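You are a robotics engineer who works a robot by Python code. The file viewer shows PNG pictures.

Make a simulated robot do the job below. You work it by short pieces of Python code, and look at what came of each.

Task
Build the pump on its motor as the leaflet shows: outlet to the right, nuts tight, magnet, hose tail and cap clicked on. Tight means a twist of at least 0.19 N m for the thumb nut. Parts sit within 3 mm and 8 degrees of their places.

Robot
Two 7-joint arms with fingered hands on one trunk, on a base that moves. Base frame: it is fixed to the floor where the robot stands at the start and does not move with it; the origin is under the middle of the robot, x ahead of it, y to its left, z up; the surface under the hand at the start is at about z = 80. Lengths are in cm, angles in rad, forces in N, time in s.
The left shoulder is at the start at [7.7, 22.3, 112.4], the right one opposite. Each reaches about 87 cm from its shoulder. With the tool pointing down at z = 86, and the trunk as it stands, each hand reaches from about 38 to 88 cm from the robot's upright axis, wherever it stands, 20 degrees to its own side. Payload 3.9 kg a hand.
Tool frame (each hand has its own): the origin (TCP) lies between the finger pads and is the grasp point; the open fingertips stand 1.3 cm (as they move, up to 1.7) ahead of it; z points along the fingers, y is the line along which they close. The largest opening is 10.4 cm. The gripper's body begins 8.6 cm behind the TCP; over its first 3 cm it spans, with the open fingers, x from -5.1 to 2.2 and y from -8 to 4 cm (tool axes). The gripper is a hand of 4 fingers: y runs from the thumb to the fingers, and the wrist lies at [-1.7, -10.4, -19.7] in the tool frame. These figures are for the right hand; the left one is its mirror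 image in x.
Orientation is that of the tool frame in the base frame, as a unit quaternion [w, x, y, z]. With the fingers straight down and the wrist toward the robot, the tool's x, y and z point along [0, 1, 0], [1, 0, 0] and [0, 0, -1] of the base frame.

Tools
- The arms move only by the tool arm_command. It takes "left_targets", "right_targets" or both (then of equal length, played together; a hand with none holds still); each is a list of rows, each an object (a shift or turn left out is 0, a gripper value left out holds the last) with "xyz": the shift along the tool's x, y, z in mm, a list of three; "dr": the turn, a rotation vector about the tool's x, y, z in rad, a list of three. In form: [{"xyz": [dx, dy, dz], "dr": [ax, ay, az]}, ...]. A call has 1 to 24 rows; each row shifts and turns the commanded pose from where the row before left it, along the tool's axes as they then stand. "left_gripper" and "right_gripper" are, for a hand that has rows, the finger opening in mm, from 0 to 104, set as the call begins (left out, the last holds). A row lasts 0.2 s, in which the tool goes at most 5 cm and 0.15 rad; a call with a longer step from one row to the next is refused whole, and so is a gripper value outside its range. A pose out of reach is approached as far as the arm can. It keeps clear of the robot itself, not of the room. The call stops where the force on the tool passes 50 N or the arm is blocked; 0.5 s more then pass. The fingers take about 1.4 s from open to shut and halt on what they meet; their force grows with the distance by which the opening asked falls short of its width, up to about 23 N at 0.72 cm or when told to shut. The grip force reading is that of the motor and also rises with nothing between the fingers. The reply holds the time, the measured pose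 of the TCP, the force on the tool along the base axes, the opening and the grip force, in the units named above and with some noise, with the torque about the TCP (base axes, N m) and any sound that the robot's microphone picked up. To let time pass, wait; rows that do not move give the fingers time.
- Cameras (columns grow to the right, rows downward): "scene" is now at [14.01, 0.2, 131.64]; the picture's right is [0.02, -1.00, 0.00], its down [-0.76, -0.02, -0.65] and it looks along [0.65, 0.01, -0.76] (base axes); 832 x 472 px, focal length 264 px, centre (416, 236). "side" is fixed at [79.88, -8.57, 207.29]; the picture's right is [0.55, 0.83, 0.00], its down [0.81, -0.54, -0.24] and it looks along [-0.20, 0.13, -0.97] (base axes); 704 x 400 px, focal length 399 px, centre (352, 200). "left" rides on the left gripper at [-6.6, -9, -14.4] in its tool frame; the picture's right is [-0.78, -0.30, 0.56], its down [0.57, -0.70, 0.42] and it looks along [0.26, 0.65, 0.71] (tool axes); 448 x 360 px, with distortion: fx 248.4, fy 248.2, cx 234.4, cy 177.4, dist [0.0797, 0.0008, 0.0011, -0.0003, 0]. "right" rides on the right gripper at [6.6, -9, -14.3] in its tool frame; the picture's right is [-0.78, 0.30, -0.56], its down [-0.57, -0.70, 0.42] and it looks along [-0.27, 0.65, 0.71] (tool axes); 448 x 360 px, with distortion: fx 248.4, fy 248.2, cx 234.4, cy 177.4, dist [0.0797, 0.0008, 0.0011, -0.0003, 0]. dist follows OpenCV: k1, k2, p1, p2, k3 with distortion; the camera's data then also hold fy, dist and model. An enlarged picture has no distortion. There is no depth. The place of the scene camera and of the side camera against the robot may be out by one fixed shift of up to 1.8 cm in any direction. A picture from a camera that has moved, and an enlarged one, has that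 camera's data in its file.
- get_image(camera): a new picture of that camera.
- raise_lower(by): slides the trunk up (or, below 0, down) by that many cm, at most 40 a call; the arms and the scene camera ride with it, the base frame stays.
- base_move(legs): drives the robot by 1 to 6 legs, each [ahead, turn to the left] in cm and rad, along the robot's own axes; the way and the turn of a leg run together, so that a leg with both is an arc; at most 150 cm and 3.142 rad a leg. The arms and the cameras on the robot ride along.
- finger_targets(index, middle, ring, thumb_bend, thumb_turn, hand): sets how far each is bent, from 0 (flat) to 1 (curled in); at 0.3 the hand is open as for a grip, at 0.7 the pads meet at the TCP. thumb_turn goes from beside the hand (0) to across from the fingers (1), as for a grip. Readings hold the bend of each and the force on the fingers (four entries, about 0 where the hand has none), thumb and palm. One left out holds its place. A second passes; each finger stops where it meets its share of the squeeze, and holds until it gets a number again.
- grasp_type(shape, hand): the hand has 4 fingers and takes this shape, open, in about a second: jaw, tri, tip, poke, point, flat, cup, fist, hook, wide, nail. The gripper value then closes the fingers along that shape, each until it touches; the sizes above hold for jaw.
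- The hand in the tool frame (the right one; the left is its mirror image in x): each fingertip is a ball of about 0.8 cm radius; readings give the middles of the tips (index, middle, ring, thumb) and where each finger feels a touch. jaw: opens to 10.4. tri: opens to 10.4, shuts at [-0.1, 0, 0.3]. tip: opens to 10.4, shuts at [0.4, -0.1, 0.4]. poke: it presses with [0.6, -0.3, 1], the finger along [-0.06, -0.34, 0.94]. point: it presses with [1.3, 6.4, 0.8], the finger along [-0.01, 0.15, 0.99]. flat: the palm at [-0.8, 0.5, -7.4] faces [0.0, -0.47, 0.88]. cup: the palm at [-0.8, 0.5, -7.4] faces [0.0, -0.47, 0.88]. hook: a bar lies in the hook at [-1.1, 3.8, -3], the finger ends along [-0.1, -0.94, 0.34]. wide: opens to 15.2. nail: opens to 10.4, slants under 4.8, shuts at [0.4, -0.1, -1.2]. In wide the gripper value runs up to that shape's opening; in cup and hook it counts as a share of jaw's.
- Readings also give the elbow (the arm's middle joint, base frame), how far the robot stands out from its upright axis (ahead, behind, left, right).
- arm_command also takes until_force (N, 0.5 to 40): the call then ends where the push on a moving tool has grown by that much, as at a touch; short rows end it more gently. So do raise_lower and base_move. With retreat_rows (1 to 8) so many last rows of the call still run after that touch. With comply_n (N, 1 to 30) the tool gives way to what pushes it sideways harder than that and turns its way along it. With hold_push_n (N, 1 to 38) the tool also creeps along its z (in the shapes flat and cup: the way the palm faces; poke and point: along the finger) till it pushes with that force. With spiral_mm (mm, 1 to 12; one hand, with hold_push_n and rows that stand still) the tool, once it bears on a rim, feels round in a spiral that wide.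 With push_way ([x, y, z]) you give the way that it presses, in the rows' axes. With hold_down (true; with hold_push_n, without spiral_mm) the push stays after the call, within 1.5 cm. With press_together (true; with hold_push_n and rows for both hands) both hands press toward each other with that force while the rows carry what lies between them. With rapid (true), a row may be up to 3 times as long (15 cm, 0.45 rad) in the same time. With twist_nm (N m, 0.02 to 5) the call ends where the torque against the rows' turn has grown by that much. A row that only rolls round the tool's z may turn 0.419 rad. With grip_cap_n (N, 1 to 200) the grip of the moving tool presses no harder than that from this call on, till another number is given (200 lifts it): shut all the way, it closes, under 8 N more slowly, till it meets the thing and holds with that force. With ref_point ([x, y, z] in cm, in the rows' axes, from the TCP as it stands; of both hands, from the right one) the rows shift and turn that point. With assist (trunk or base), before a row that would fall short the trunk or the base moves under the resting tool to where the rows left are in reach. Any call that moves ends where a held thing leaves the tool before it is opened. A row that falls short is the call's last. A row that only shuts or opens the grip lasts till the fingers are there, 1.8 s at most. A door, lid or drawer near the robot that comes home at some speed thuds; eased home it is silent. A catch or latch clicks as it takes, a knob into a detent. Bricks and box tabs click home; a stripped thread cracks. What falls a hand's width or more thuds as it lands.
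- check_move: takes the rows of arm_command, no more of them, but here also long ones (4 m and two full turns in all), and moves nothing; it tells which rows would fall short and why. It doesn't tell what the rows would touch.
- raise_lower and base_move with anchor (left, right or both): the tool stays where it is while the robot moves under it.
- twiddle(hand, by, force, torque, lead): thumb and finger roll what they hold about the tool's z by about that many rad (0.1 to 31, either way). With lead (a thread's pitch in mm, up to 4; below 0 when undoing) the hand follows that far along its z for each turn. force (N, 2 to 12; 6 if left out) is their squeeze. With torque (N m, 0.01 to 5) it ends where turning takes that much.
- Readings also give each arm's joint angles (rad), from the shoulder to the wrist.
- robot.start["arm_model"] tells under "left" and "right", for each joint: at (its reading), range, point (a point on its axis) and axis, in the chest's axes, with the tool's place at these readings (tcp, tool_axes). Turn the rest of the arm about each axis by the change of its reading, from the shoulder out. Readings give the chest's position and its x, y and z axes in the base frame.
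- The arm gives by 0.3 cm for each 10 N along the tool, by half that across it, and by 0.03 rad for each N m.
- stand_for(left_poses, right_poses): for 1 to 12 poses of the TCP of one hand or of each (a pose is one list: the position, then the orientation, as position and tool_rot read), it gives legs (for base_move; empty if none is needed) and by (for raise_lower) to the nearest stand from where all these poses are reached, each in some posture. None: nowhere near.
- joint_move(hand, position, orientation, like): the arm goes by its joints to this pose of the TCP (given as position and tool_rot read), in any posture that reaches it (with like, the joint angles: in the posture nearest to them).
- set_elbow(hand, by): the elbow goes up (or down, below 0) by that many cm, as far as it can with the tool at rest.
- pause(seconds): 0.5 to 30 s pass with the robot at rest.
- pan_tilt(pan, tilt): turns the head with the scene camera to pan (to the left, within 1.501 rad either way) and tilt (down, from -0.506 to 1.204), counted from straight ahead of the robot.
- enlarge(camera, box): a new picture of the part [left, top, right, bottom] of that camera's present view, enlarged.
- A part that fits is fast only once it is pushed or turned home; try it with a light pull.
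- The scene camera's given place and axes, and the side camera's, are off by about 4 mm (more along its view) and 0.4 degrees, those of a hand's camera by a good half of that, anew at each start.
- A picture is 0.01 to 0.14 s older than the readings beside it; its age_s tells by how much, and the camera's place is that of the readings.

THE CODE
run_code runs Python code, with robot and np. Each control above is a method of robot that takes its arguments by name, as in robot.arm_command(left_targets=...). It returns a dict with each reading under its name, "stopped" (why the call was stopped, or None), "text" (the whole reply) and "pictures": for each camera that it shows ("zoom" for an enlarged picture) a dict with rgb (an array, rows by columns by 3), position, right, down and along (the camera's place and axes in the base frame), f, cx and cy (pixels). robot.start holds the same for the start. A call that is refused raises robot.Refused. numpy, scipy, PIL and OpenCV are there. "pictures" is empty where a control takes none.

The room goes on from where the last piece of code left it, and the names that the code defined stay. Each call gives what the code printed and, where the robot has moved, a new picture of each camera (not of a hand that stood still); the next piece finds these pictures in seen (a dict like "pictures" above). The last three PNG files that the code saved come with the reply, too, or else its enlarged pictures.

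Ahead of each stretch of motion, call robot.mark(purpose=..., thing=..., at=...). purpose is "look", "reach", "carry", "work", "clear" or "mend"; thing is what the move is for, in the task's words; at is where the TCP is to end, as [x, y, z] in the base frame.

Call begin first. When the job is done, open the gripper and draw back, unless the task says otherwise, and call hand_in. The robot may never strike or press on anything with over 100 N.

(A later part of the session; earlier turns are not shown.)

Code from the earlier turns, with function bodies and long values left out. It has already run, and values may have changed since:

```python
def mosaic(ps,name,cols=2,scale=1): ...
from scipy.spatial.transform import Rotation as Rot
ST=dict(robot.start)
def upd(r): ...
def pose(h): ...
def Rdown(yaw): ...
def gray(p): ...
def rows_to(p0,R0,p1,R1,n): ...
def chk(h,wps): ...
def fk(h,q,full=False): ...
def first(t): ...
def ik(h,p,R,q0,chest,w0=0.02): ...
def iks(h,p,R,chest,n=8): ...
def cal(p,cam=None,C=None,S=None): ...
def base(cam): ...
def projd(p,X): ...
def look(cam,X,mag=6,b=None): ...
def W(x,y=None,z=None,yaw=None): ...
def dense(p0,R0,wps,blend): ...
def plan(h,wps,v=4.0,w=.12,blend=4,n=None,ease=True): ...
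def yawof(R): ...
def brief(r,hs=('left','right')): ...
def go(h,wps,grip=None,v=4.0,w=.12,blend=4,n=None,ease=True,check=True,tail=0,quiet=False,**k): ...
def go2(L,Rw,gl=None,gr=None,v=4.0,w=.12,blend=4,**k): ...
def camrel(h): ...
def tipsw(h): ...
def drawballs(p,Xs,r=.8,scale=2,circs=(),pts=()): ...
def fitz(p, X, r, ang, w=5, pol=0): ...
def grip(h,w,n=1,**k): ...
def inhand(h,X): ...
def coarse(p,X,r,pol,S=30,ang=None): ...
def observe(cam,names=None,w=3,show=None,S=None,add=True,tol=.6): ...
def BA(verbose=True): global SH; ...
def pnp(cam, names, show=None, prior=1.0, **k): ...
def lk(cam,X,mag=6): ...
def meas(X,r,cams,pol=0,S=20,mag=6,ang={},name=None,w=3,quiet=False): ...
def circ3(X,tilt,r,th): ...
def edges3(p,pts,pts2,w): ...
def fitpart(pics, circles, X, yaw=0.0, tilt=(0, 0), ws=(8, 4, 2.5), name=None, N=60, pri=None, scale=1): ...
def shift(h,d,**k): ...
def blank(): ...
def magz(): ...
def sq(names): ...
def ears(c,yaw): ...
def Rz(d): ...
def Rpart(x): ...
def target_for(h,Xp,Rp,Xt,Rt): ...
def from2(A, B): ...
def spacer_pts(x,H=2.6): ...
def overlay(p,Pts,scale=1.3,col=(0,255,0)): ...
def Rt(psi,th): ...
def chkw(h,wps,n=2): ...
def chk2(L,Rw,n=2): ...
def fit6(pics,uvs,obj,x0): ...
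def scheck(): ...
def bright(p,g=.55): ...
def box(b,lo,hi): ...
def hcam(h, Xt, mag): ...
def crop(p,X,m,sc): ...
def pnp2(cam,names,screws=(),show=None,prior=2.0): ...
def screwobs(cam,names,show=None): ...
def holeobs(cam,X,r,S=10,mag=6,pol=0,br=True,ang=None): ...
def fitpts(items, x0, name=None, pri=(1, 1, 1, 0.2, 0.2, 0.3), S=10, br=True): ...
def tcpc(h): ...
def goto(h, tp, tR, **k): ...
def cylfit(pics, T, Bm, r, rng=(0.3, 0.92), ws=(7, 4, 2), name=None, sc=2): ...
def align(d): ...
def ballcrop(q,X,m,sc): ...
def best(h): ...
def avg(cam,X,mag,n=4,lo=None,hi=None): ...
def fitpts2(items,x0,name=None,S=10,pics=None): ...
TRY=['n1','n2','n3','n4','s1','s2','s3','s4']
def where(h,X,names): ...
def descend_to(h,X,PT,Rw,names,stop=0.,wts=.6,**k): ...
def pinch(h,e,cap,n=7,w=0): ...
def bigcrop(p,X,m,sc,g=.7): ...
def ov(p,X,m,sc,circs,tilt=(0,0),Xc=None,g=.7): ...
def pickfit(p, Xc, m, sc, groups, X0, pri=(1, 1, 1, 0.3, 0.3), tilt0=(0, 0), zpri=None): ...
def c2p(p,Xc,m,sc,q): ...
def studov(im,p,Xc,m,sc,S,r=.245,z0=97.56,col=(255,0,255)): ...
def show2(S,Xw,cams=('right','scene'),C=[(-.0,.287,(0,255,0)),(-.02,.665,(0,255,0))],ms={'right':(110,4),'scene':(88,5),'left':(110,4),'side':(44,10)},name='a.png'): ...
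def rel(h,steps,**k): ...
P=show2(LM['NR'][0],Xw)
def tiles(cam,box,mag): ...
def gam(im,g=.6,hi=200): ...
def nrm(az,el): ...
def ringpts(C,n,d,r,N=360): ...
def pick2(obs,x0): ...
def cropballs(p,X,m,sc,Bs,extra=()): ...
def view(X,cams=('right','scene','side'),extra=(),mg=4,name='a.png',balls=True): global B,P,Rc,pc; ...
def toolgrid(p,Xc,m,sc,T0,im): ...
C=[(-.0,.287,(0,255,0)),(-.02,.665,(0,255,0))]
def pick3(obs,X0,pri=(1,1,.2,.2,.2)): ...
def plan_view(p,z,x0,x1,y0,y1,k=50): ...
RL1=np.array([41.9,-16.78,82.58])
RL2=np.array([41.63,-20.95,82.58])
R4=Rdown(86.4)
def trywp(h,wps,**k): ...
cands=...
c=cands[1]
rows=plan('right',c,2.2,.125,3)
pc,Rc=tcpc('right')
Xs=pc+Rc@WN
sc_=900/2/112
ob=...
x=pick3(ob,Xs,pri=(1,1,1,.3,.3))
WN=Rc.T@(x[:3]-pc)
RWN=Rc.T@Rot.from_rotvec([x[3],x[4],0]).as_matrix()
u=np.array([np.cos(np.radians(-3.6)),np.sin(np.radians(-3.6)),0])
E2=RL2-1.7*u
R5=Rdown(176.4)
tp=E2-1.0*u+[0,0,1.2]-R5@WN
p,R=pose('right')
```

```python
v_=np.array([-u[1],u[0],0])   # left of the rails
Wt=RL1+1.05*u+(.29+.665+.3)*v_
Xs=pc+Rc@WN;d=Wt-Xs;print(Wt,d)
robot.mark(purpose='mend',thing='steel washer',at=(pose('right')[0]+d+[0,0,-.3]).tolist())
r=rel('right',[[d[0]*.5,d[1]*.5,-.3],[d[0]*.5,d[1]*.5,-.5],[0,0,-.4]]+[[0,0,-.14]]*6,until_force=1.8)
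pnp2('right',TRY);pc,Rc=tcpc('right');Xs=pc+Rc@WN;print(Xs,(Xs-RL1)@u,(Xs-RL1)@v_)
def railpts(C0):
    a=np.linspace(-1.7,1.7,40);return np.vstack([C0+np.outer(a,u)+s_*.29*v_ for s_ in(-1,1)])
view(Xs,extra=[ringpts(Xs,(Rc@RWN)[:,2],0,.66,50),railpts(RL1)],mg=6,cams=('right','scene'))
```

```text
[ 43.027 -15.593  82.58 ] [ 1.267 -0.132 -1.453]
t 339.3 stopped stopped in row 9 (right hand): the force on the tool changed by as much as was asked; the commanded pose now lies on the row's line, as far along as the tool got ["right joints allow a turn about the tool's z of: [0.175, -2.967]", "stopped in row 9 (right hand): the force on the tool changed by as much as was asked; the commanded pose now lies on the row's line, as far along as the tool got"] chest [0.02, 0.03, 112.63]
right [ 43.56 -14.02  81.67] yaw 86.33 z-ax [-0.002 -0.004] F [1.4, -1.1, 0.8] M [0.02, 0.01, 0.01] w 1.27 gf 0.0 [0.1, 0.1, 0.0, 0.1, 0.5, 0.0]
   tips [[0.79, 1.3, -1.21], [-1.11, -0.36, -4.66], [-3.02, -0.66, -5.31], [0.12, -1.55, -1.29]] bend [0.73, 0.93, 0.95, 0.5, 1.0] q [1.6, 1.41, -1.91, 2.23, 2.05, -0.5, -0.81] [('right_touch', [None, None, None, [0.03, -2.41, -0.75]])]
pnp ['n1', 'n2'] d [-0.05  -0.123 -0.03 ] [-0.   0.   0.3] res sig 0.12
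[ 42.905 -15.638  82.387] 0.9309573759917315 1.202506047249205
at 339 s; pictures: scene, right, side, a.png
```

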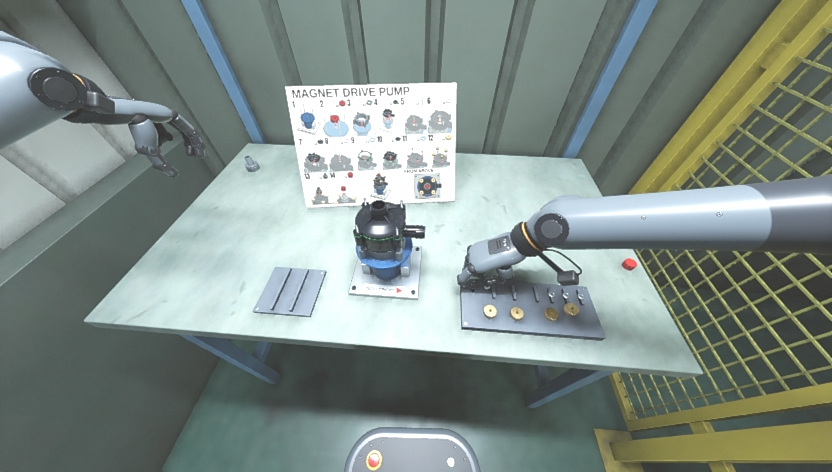

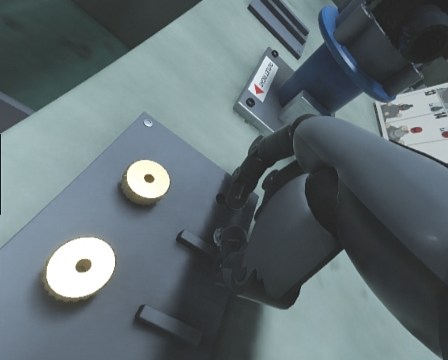

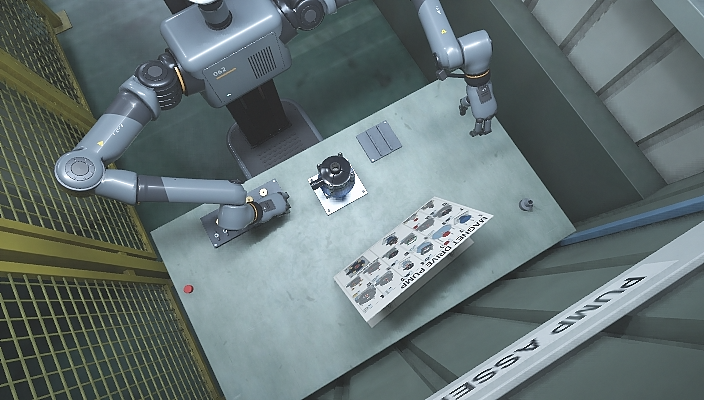

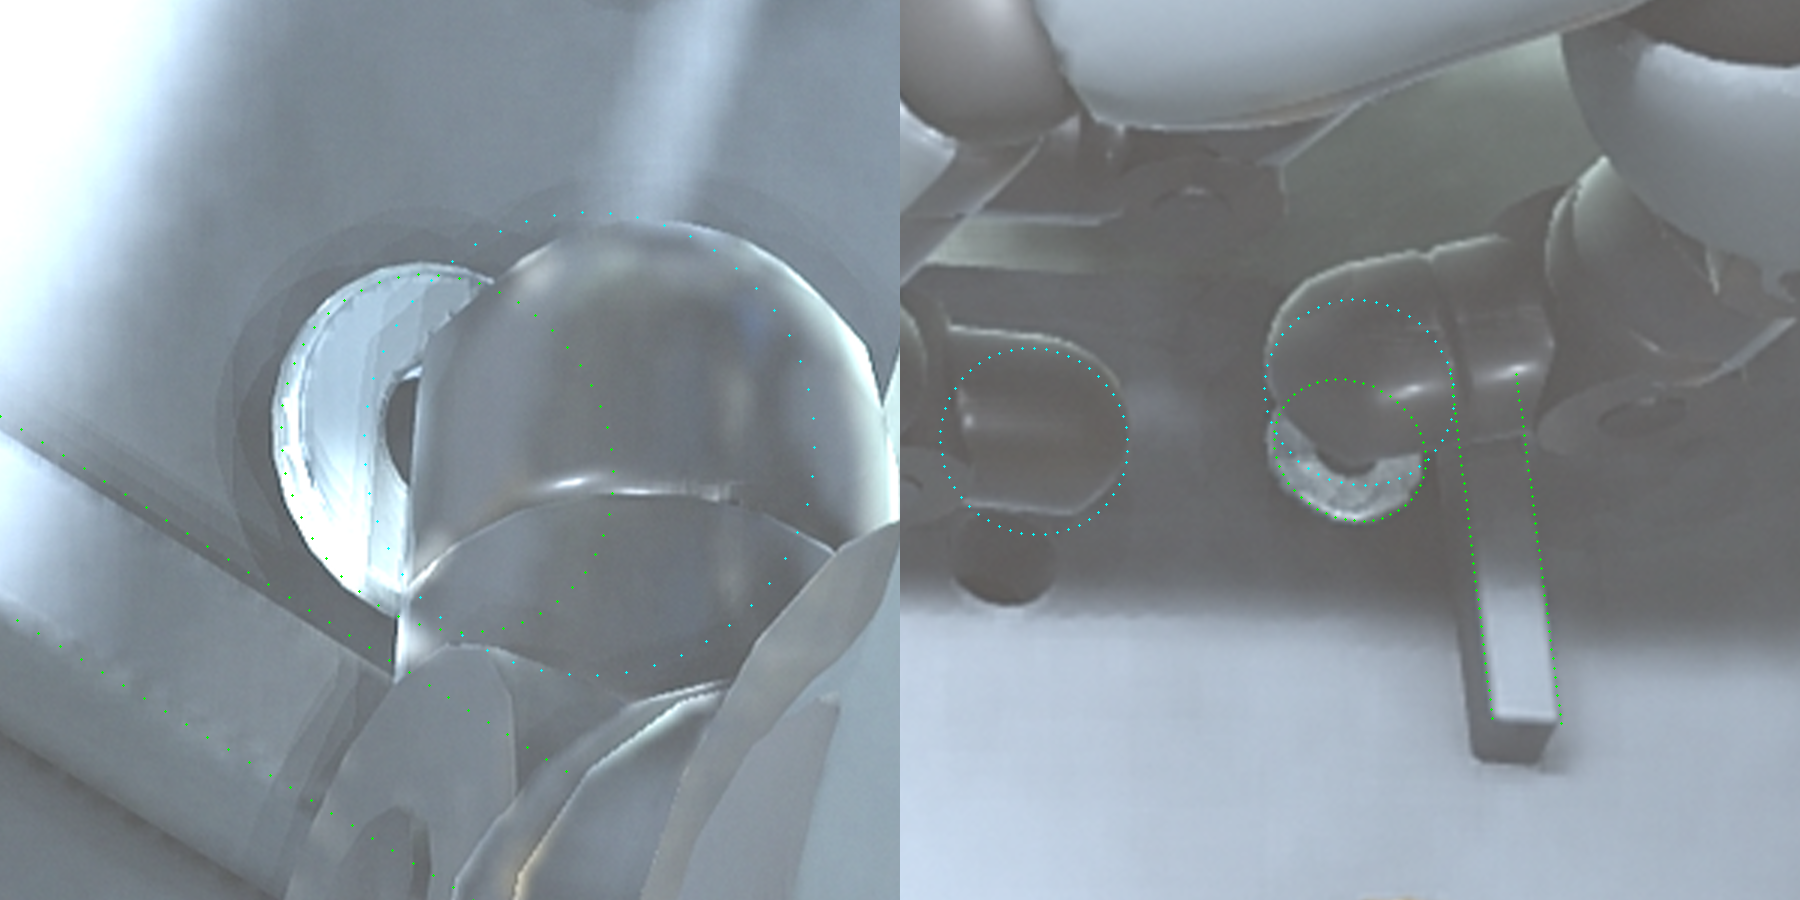

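```python
rows=[{'xyz':[0,-2.,-.62]}]*7+[{'xyz':[0,-1.,-1.]}]
r=upd(robot.arm_command(right_targets=rows,until_force=6));brief(r,['right'])
pnp2('right',TRY);pc,Rc=tcpc('right');Xs=pc+Rc@WN
view(Wt+[0,-.3,-.3],extra=[ringpts(Xs,(Rc@RWN)[:,2],0,.66,50),railpts(RL1)],mg=5,cams=('right','scene'))
```

```text
t 341.4 stopped None ["right joints allow a turn about the tool's z of: [0.175, -2.967]"] chest [0.03, 0.01, 112.63]
right [ 43.51 -15.73  82.23] yaw 86.33 z-ax [-0.002 -0.004] F [0.0, -0.2, -0.1] M [0.02, 0.0, 0.0] w 1.47 gf 0.0 [0.1, 0.1, 0.0, 0.0, 1.2, 0.1]
   tips [[0.79, 1.3, -1.21], [-1.11, -0.36, -4.66], [-3.02, -0.66, -5.31], [-0.01, -1.74, -1.25]] bend [0.73, 0.93, 0.95, 0.5, 1.0] q [1.58, 1.46, -1.89, 2.23, 2.09, -0.55, -0.87] [('right_touch', [None, None, None, [-0.03, -1.74, -0.55]])]
pnp ['n1', 'n2'] d [-0.106 -0.042  0.059] [ 0.4 -0.4 -0.5] res sig 0.34
at 342 s; pictures: scene, right, side, a.png
```

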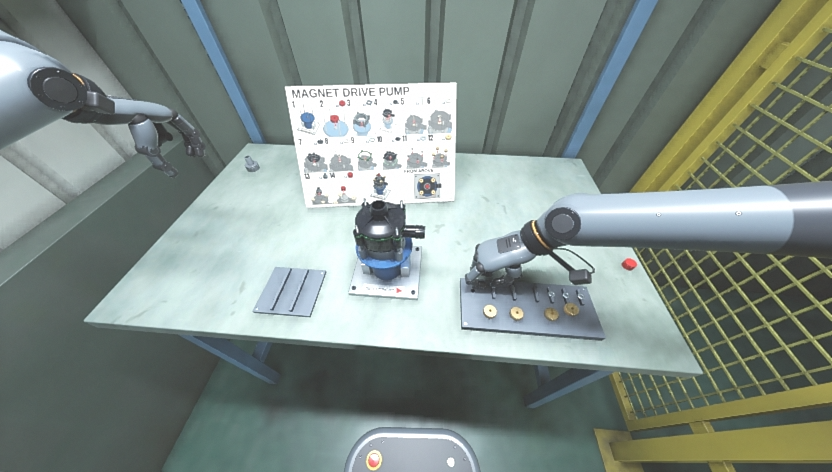

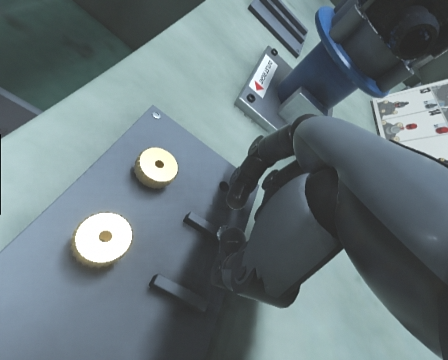

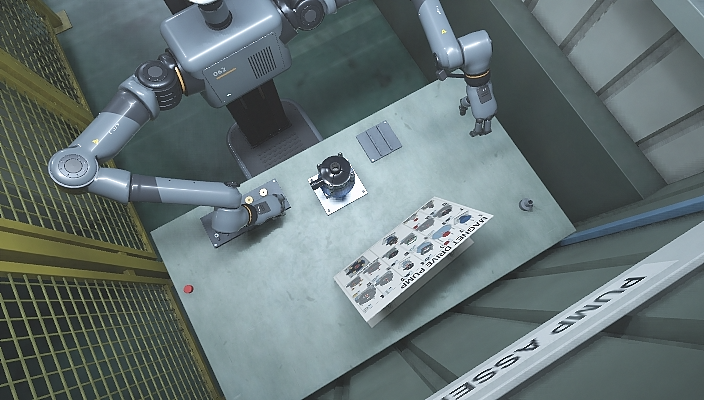

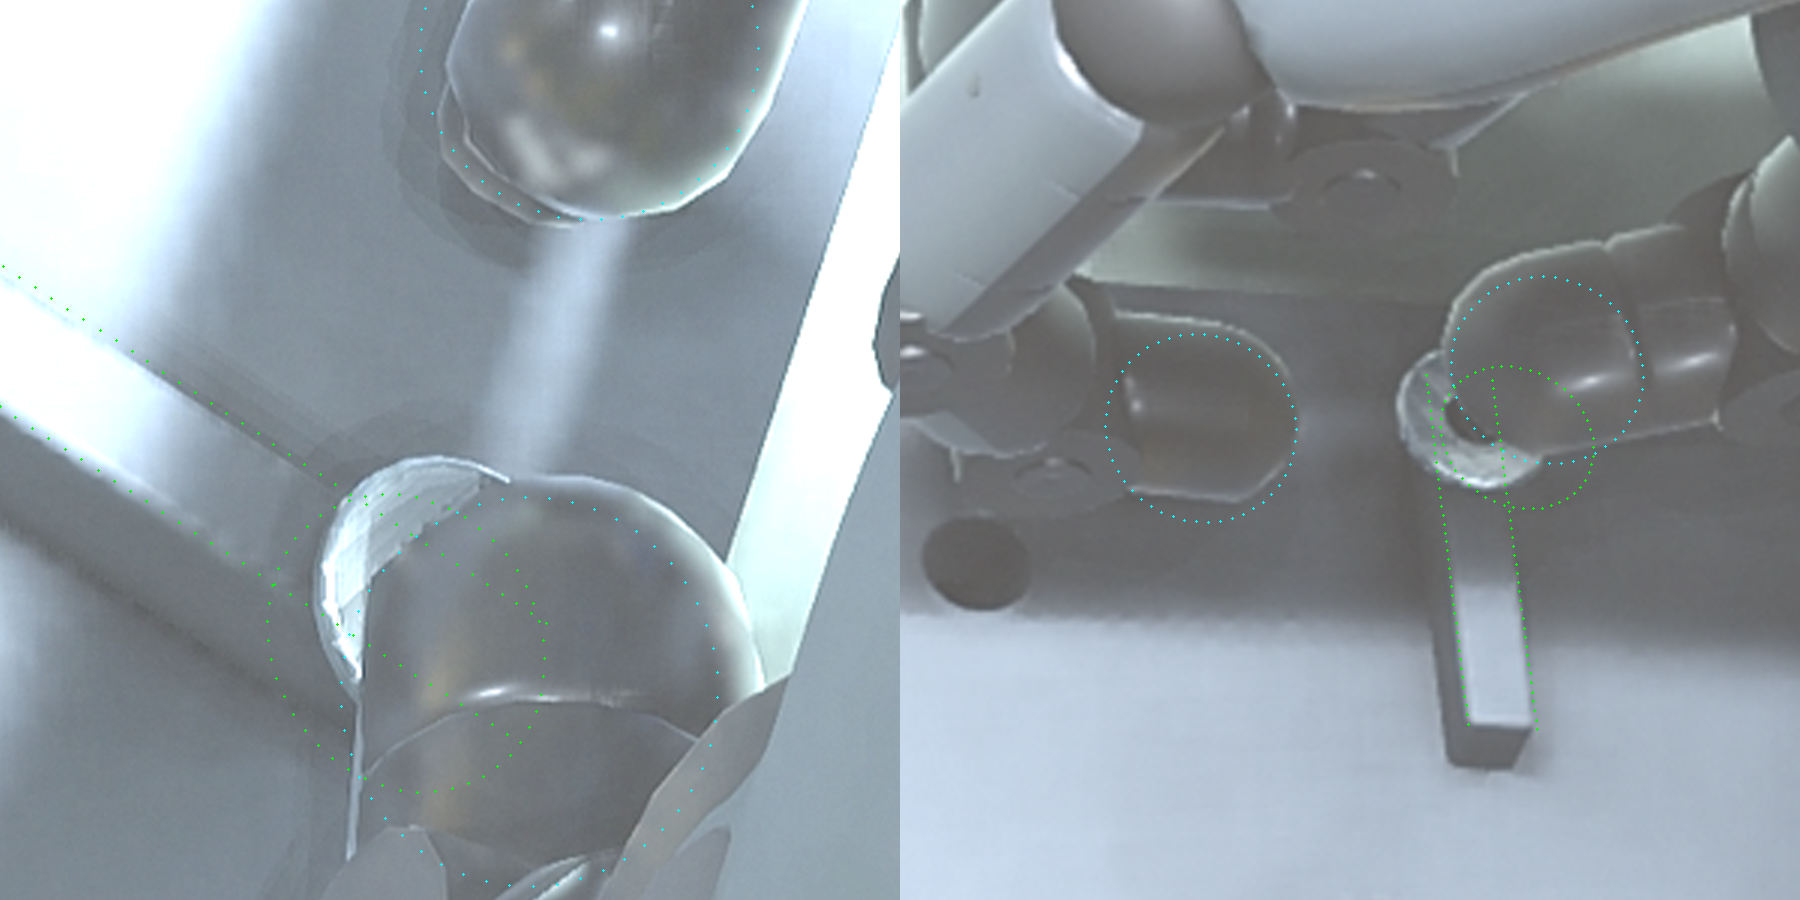

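```python
Xc=Wt+[0,-.3,-.3]
ob=[(P['right'],Xc,150,3,-.11,.665,[(360,482),(330,525),(314,580),(322,640),(345,685)]),(P['right'],Xc,150,3,-.04,.665,[(510,482),(480,465),(440,457),(400,462)]),
    (P['scene'],Xc,112,sc_,-.11,.665,[(503,435),(528,468),(565,486),(600,487),(635,465)]),(P['scene'],Xc,112,sc_,-.05,.665,[(542,352),(515,365),(498,395)]),(P['scene'],Xc,112,sc_,-.02,.29,[(548,405),(555,425),(575,440),(598,442)])]
x=pick3(ob,Xs+[.2,.3,0],pri=(1,1,1,.5,.5));WN=Rc.T@(x[:3]-pc);RWN=Rc.T@Rot.from_rotvec([x[3],x[4],0]).as_matrix();print(WN,RWN[:,2],pose('right')[0]-pc,(x[:3]-RL1)@u,(x[:3]-RL1)@v_)
mosaic([ov(P['right'],x[:3],150,3,C,x[3:5],Xc=Xc,g=1),ov(P['scene'],x[:3],112,sc_,C,x[3:5],Xc=Xc,g=1)],'a.png',2)
```

```text
pick [ 43.015 -16.883  82.9  ] [ 1.2 -3.8] rms 0.9191370529570615
[ 0.186 -1.249 -0.715] [ 0.066 -0.029 -0.997] [ 0.229 -0.079  0.051] 1.1192238166787096 -0.032703817596199114
at 342 s; pictures: a.png
```

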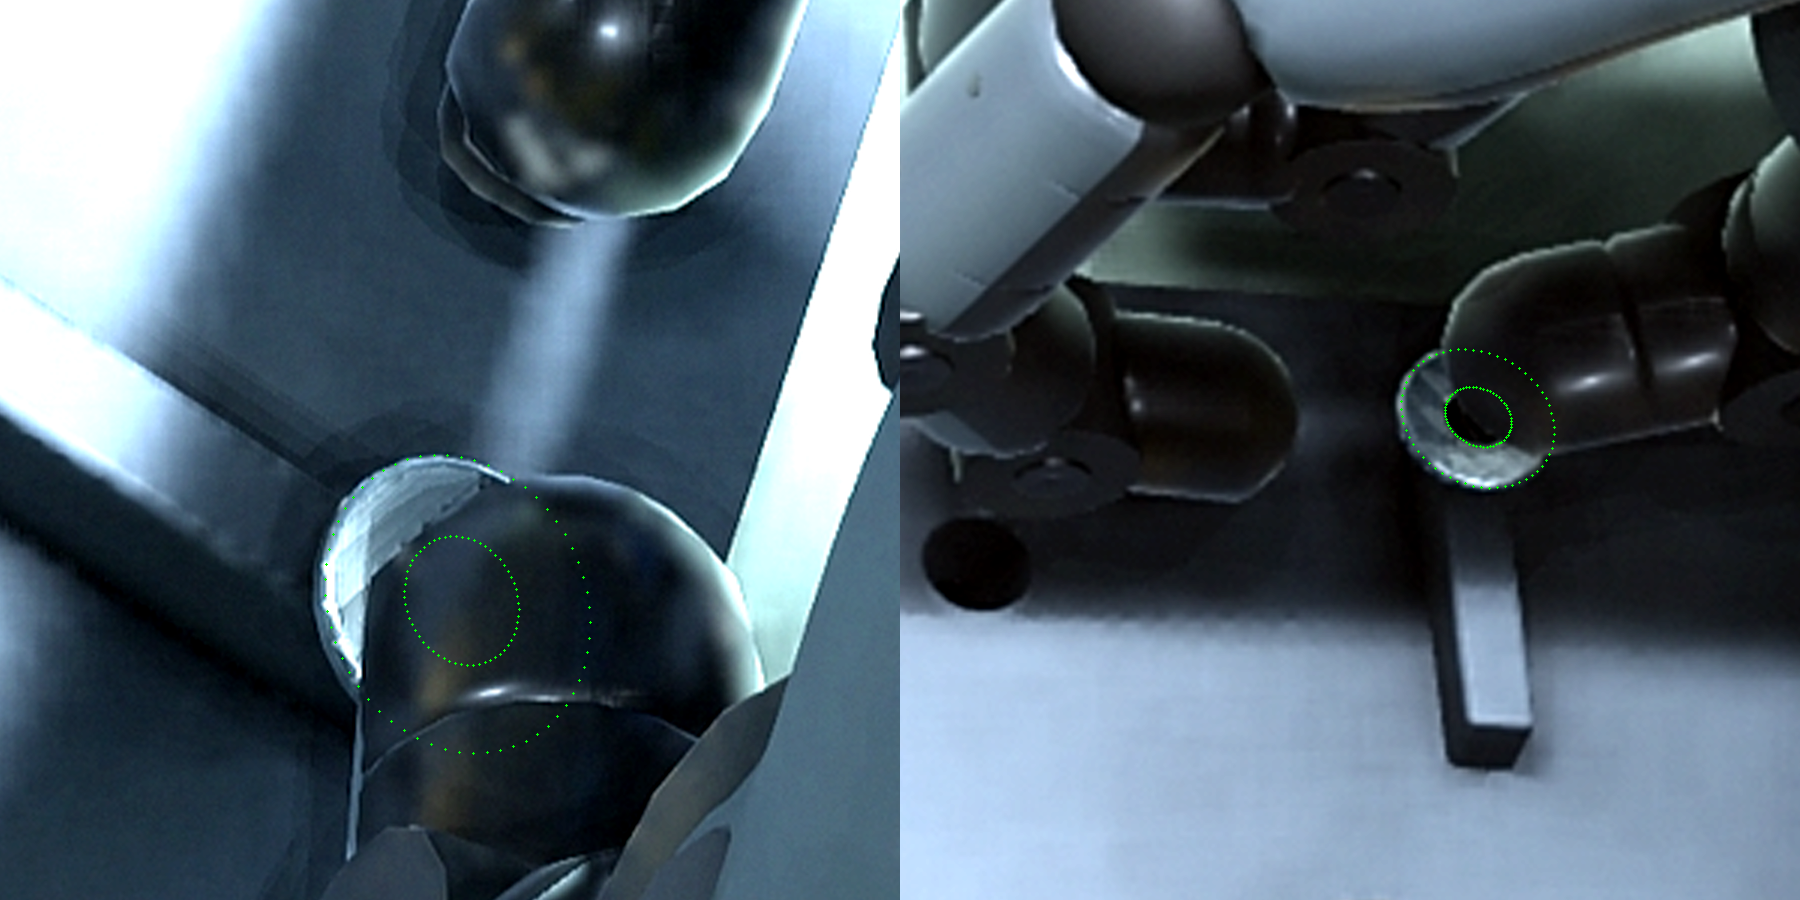

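```python
r=rel('right',[list(v_*.55),list(v_*.65)]+[[0,0,-.13]]*6,until_force=2)
r=upd(robot.arm_command(right_targets=[{'xyz':[0,0,0]}]*2+[{'xyz':[0,-1.2,-.3]}]*10,hold_push_n=2.5));brief(r,['right'])
pnp2('right',TRY);pc,Rc=tcpc('right');Xs=pc+Rc@WN
view(Wt+[0,-.3,-.3],extra=[ringpts(Xs,(Rc@RWN)[:,2],0,.66,50),railpts(RL1)],mg=5,cams=('right','scene'))
```

```text
t 343.8 stopped stopped in row 8 (right hand): the force on the tool changed by as much as was asked; the commanded pose now lies on the row's line, as far along as the tool got ["right joints allow a turn about the tool's z of: [0.175, -2.967]", "stopped in row 8 (right hand): the force on the tool changed by as much as was asked; the commanded pose now lies on the row's line, as far along as the tool got"] chest [0.03, 0.03, 112.63]
right [ 43.52 -14.55  81.8 ] yaw 86.33 z-ax [-0.002 -0.004] F [-0.1, 0.2, 1.0] M [-0.01, -0.03, 0.06] w 1.39 gf 0.1 [0.1, 0.1, 0.0, 0.0, 2.1, 0.0]
   tips [[0.79, 1.3, -1.21], [-1.11, -0.36, -4.66], [-3.02, -0.66, -5.31], [0.07, -1.42, -1.29]] bend [0.73, 0.93, 0.95, 0.5, 1.0] q [1.58, 1.42, -1.89, 2.23, 2.05, -0.52, -0.82] [('right_touch', [None, None, None, [0.02, -1.77, -0.69]])]
t 346.7 stopped None ["right joints allow a turn about the tool's z of: [0.175, -2.967]"] chest [-0.03, 0.21, 112.62]
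right [ 43.62 -15.18  81.65] yaw 86.33 z-ax [-0.    -0.008] F [1.9, 13.6, -0.3] M [-0.11, 0.01, -0.06] w 1.87 gf 0.1 [0.1, 0.1, 0.0, 0.1, 15.9, 0.0]
   tips [[0.79, 1.3, -1.21], [-1.11, -0.36, -4.66], [-3.02, -0.66, -5.31], [0.12, -1.19, -1.5]] bend [0.73, 0.93, 0.95, 0.54, 1.0] q [1.56, 1.44, -1.88, 2.23, 2.07, -0.53, -0.85] [('right_touch', [None, None, None, [0.36, -1.37, -0.63]])]
pnp ['n1', 'n2'] d [-0.005 -0.125 -0.044] [-0.1  0.2  0.5] res sig 0.24
at 347 s; pictures: scene, right, side, a.png
```

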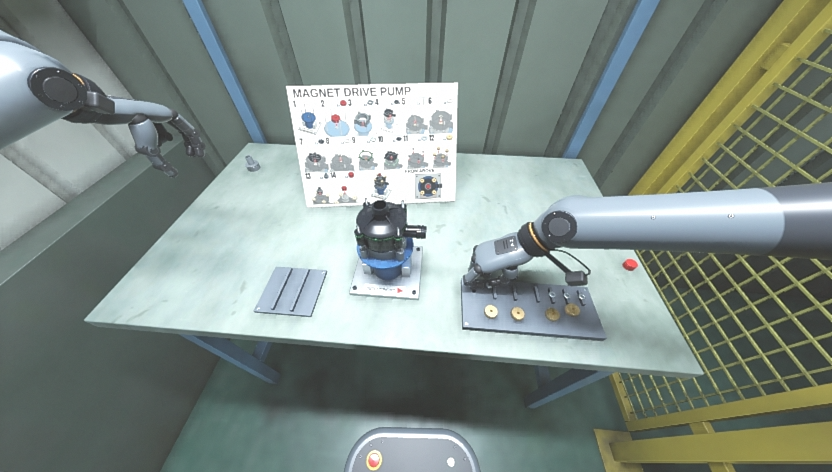

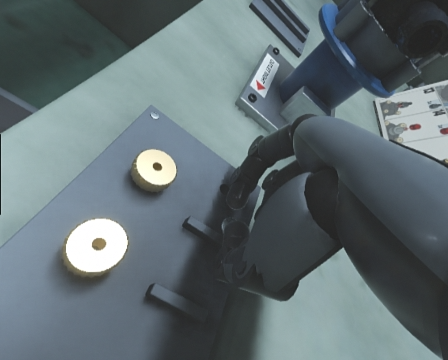

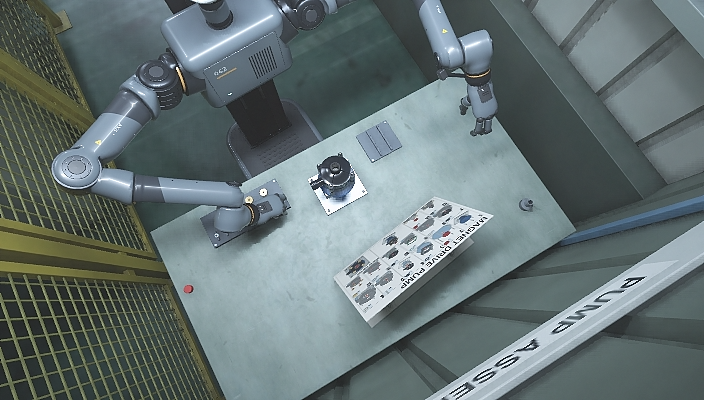

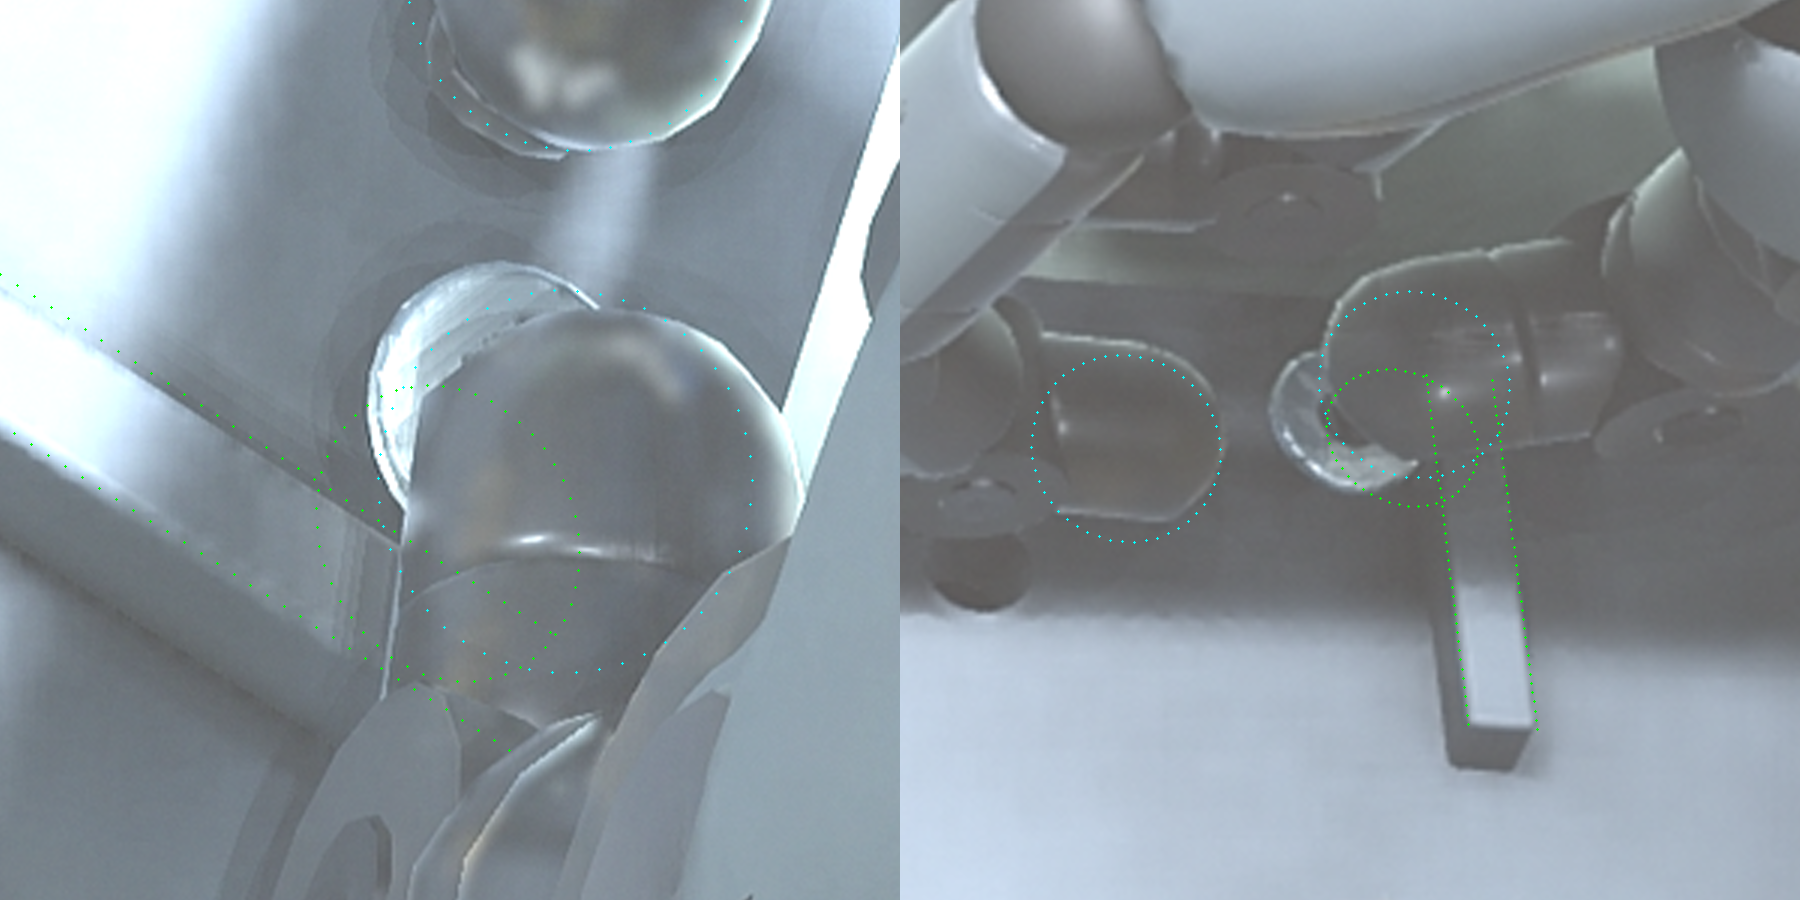

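```python
ob=[(P['right'],Xc,150,3,-.11,.665,[(400,305),(372,360),(367,415),(378,465),(405,510)]),(P['right'],Xc,150,3,-.04,.665,[(600,305),(570,282),(535,267),(490,262),(440,275)]),
    (P['scene'],Xc,112,sc_,-.11,.665,[(375,430),(400,468),(440,490),(480,488),(515,467)]),(P['scene'],Xc,112,sc_,-.05,.665,[(420,352),(390,362),(372,395)]),(P['scene'],Xc,112,sc_,-.02,.29,[(420,405),(428,428),(448,443),(472,445)])]
x=pick3(ob,Xs+[.2,.5,0],pri=(1,1,1,.5,.5));WN=Rc.T@(x[:3]-pc);RWN=Rc.T@Rot.from_rotvec([x[3],x[4],0]).as_matrix();print(WN,RWN[:,2],pose('right')[0]-pc,(x[:3]-RL1)@u,(x[:3]-RL1)@v_)
mosaic([ov(P['right'],x[:3],150,3,C,x[3:5],Xc=Xc,g=1),ov(avg('scene',Xc,6,8,lo=10,hi=110),x[:3],60,7.5,C,x[3:5],Xc=Xc,g=1)],'a.png',2)
```

```text
pick [ 43.054 -15.806  82.741] [10.3 -6. ] rms 0.8142783465521922
[ 0.239 -0.731 -1.027] [ 0.093 -0.191 -0.977] [ 0.282 -0.082 -0.06 ] 1.0903395897204187 1.044842176675733
at 347 s; pictures: a.png
```

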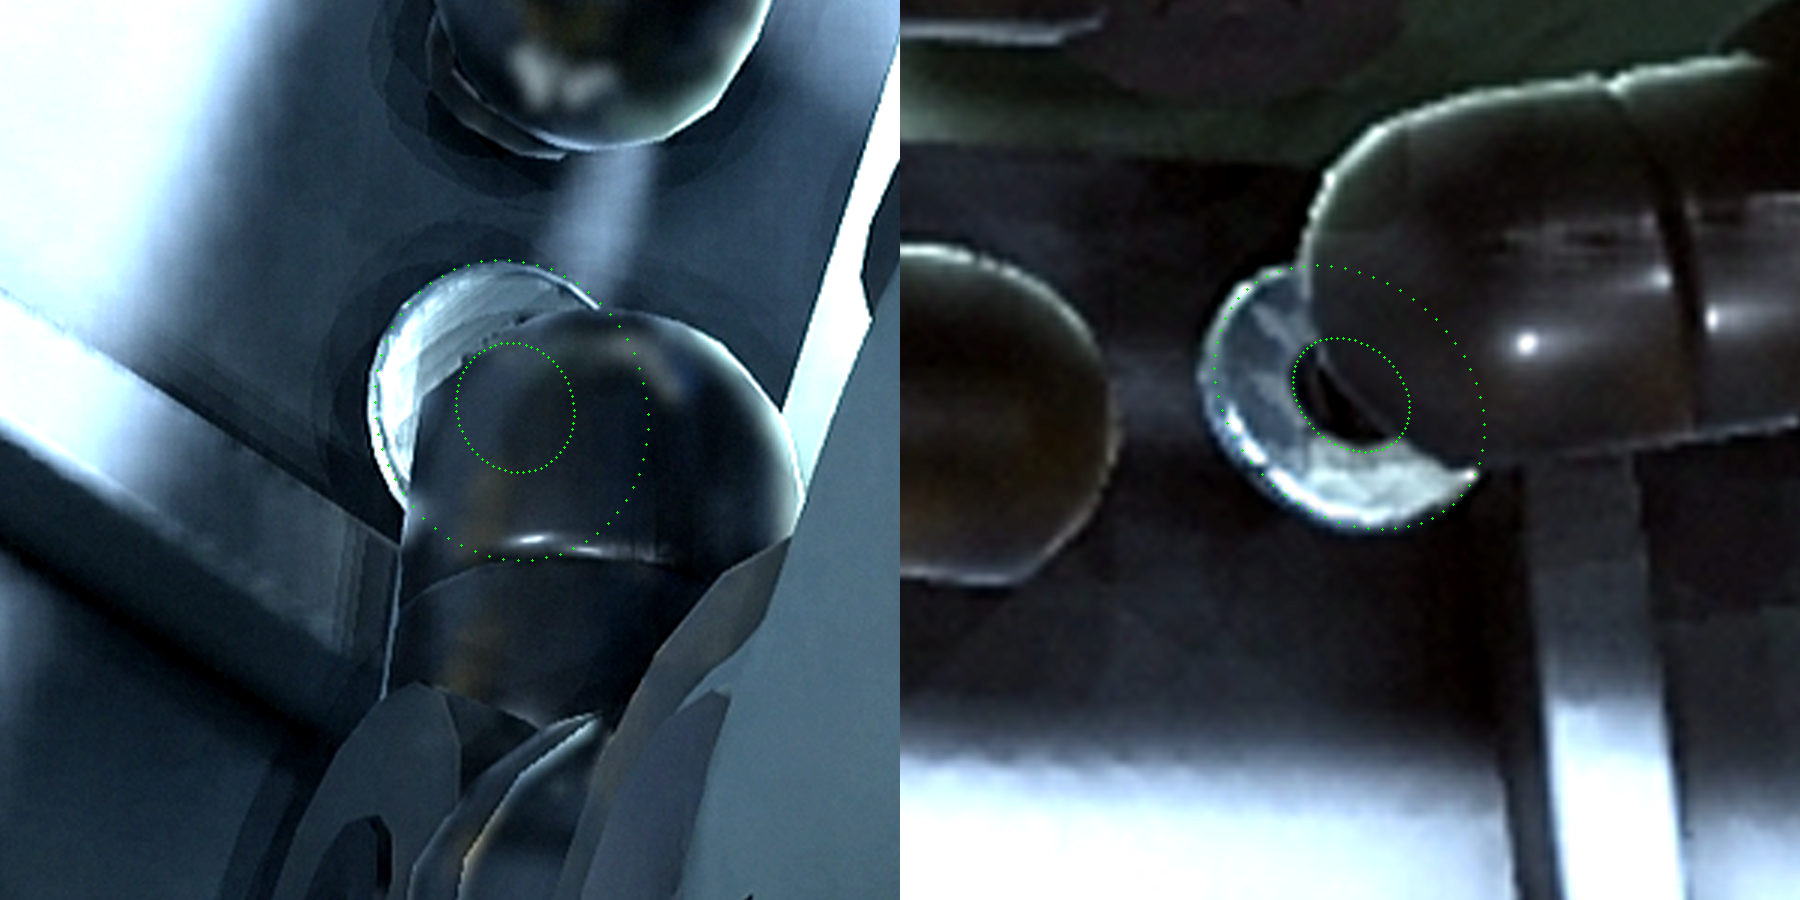

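```python
r=rel('right',[list(v_*.5),list(v_*.45+[0,0,.3]),[0,0,1.2],[-.3,0,1.6],[-.3,0,1.]])
p,R=pose('right')
r=go('right',[W(p+[-1.2,1,.8],120)],grip=56,v=1.,w=.1,tail=2)
pnp2('right',TRY);pc,Rc=tcpc('right');T=np.array(ST['right_fingertips']);Xs=pc+Rc@(T[3]+[.1,0,.7])
view(Xs,mg=5,cams=('right','scene'))
```

```text
t 348.2 stopped None ["right joints allow a turn about the tool's z of: [0.175, -2.967]"] chest [-0.13, -0.02, 112.74]
right [ 42.89 -14.83  85.86] yaw 86.22 z-ax [-0.002 -0.006] F [-0.2, 0.2, 0.6] M [0.04, -0.03, -0.02] w 2.32 gf 0.2 [0.0, 0.0, 0.0, 0.0, 0.4, 0.0]
   tips [[0.79, 1.3, -1.21], [-1.11, -0.36, -4.66], [-3.02, -0.66, -5.31], [-0.02, -2.42, -1.38]] bend [0.73, 0.93, 0.95, 0.5, 1.0] q [1.62, 1.52, -1.83, 2.3, 2.08, -0.61, -0.79] [('right_touch', [None, None, None, [-0.04, -2.27, -0.67]])]
t 350.4 stopped None ["right joints allow a turn about the tool's z of: [0.873, -2.443]"] chest [-0.04, 0.03, 112.86]
right [ 41.85 -13.79  86.6 ] yaw 120.02 z-ax [-0.001  0.002] F [0.6, -0.1, -0.4] M [-0.01, 0.0, -0.01] w 5.58 gf 0.0 [0.0, 0.0, 0.1, 0.0, 0.2, 0.0]
   tips [[1.03, 3.37, -0.57], [-1.11, -0.36, -4.66], [-3.02, -0.66, -5.31], [0.01, -3.66, -0.79]] bend [0.54, 0.93, 0.95, 0.4, 1.0] q [1.54, 1.35, -1.65, 2.11, 2.34, -1.0, -1.38] [('right_mean force', [0.14, -0.13, -0.21])]
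pnp ['n1', 'n2'] d [-0.033 -0.1   -0.003] [-0.8  0.2  1.2] res sig 1.01
at 350 s; pictures: scene, right, side, a.png
```

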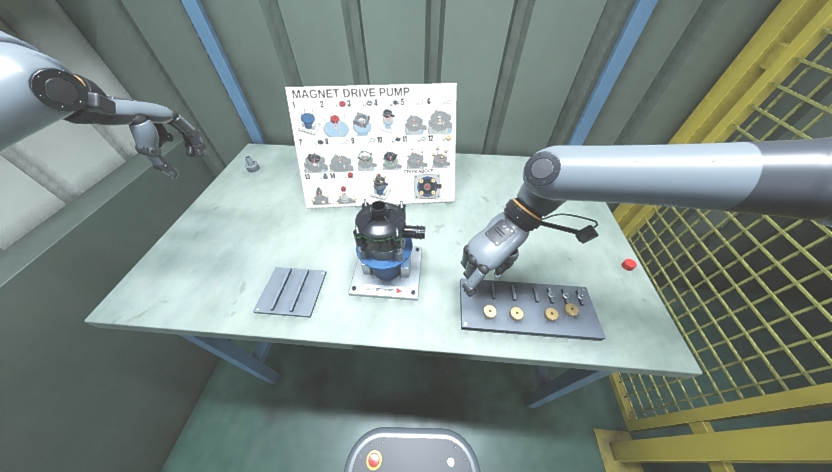

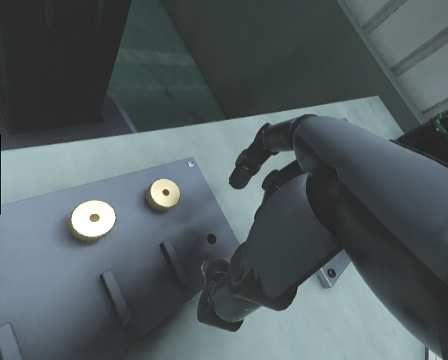

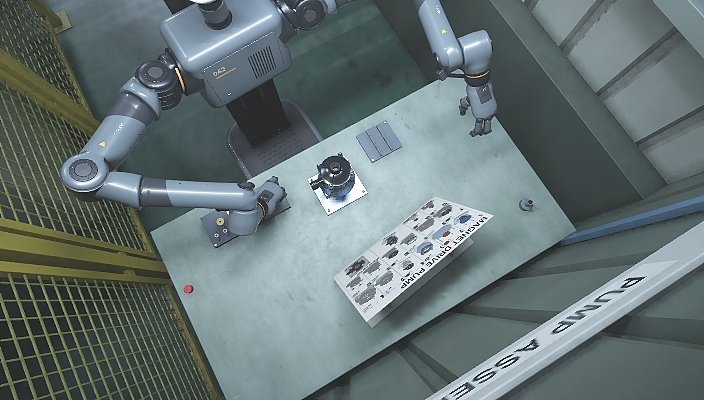

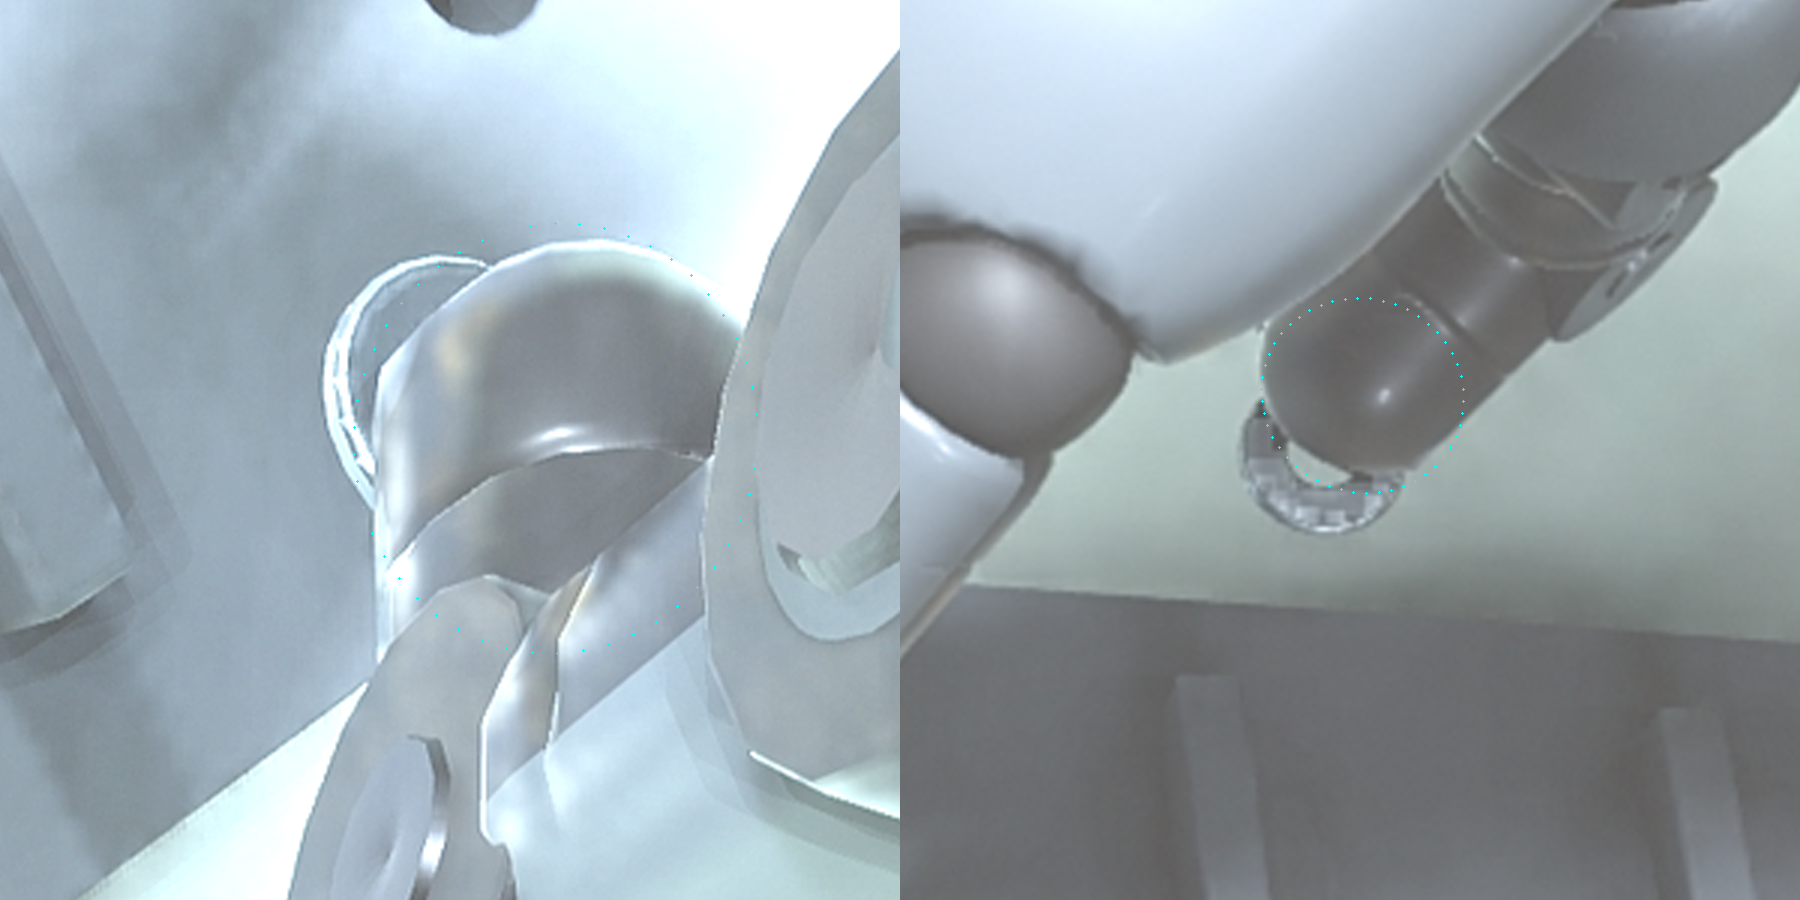

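```python
Xc=Xs
ob=[(P['right'],Xc,150,3,-.11,.665,[(355,298),(330,345),(323,390),(333,440),(352,480),(375,510)]),(P['right'],Xc,150,3,-.04,.665,[(490,266),(460,257),(430,257),(390,270)]),
    (P['scene'],Xc,112,sc_,-.08,.665,[(360,402),(343,430),(341,465),(355,500),(385,526),(420,535),(460,528),(490,505),(506,475)]),(P['scene'],Xc,112,sc_,-.02,.29,[(386,445),(390,468),(408,484),(435,486)])]
x=pick3(ob,Xs+Rc@[.1,.3,0],pri=(1,1,1,.6,.6));WN=Rc.T@(x[:3]-pc);RWN=Rc.T@Rot.from_rotvec([x[3],x[4],0]).as_matrix();print(WN,WN-T[3],RWN[:,2],np.degrees(np.arctan2(RWN[1,2],-RWN[2,2])),pose('right')[0]-pc)
s=avg('scene',x[:3],6,8,lo=10,hi=170)
mosaic([ov(P['right'],x[:3],150,3,C,x[3:5],Xc=Xc,g=1),ov(s,x[:3],45,10,C,x[3:5],g=1)],'a.png',2)
```

```text
pick [ 43.286 -16.879  86.608] [ -9.4 -14.8] rms 0.4288685937931748
[ 0.055 -3.419 -0.095] [0.045 0.241 0.695] [ 0.139  0.265 -0.954] 15.524229018321982 [0.226 0.101 0.093]
at 350 s; pictures: a.png
```

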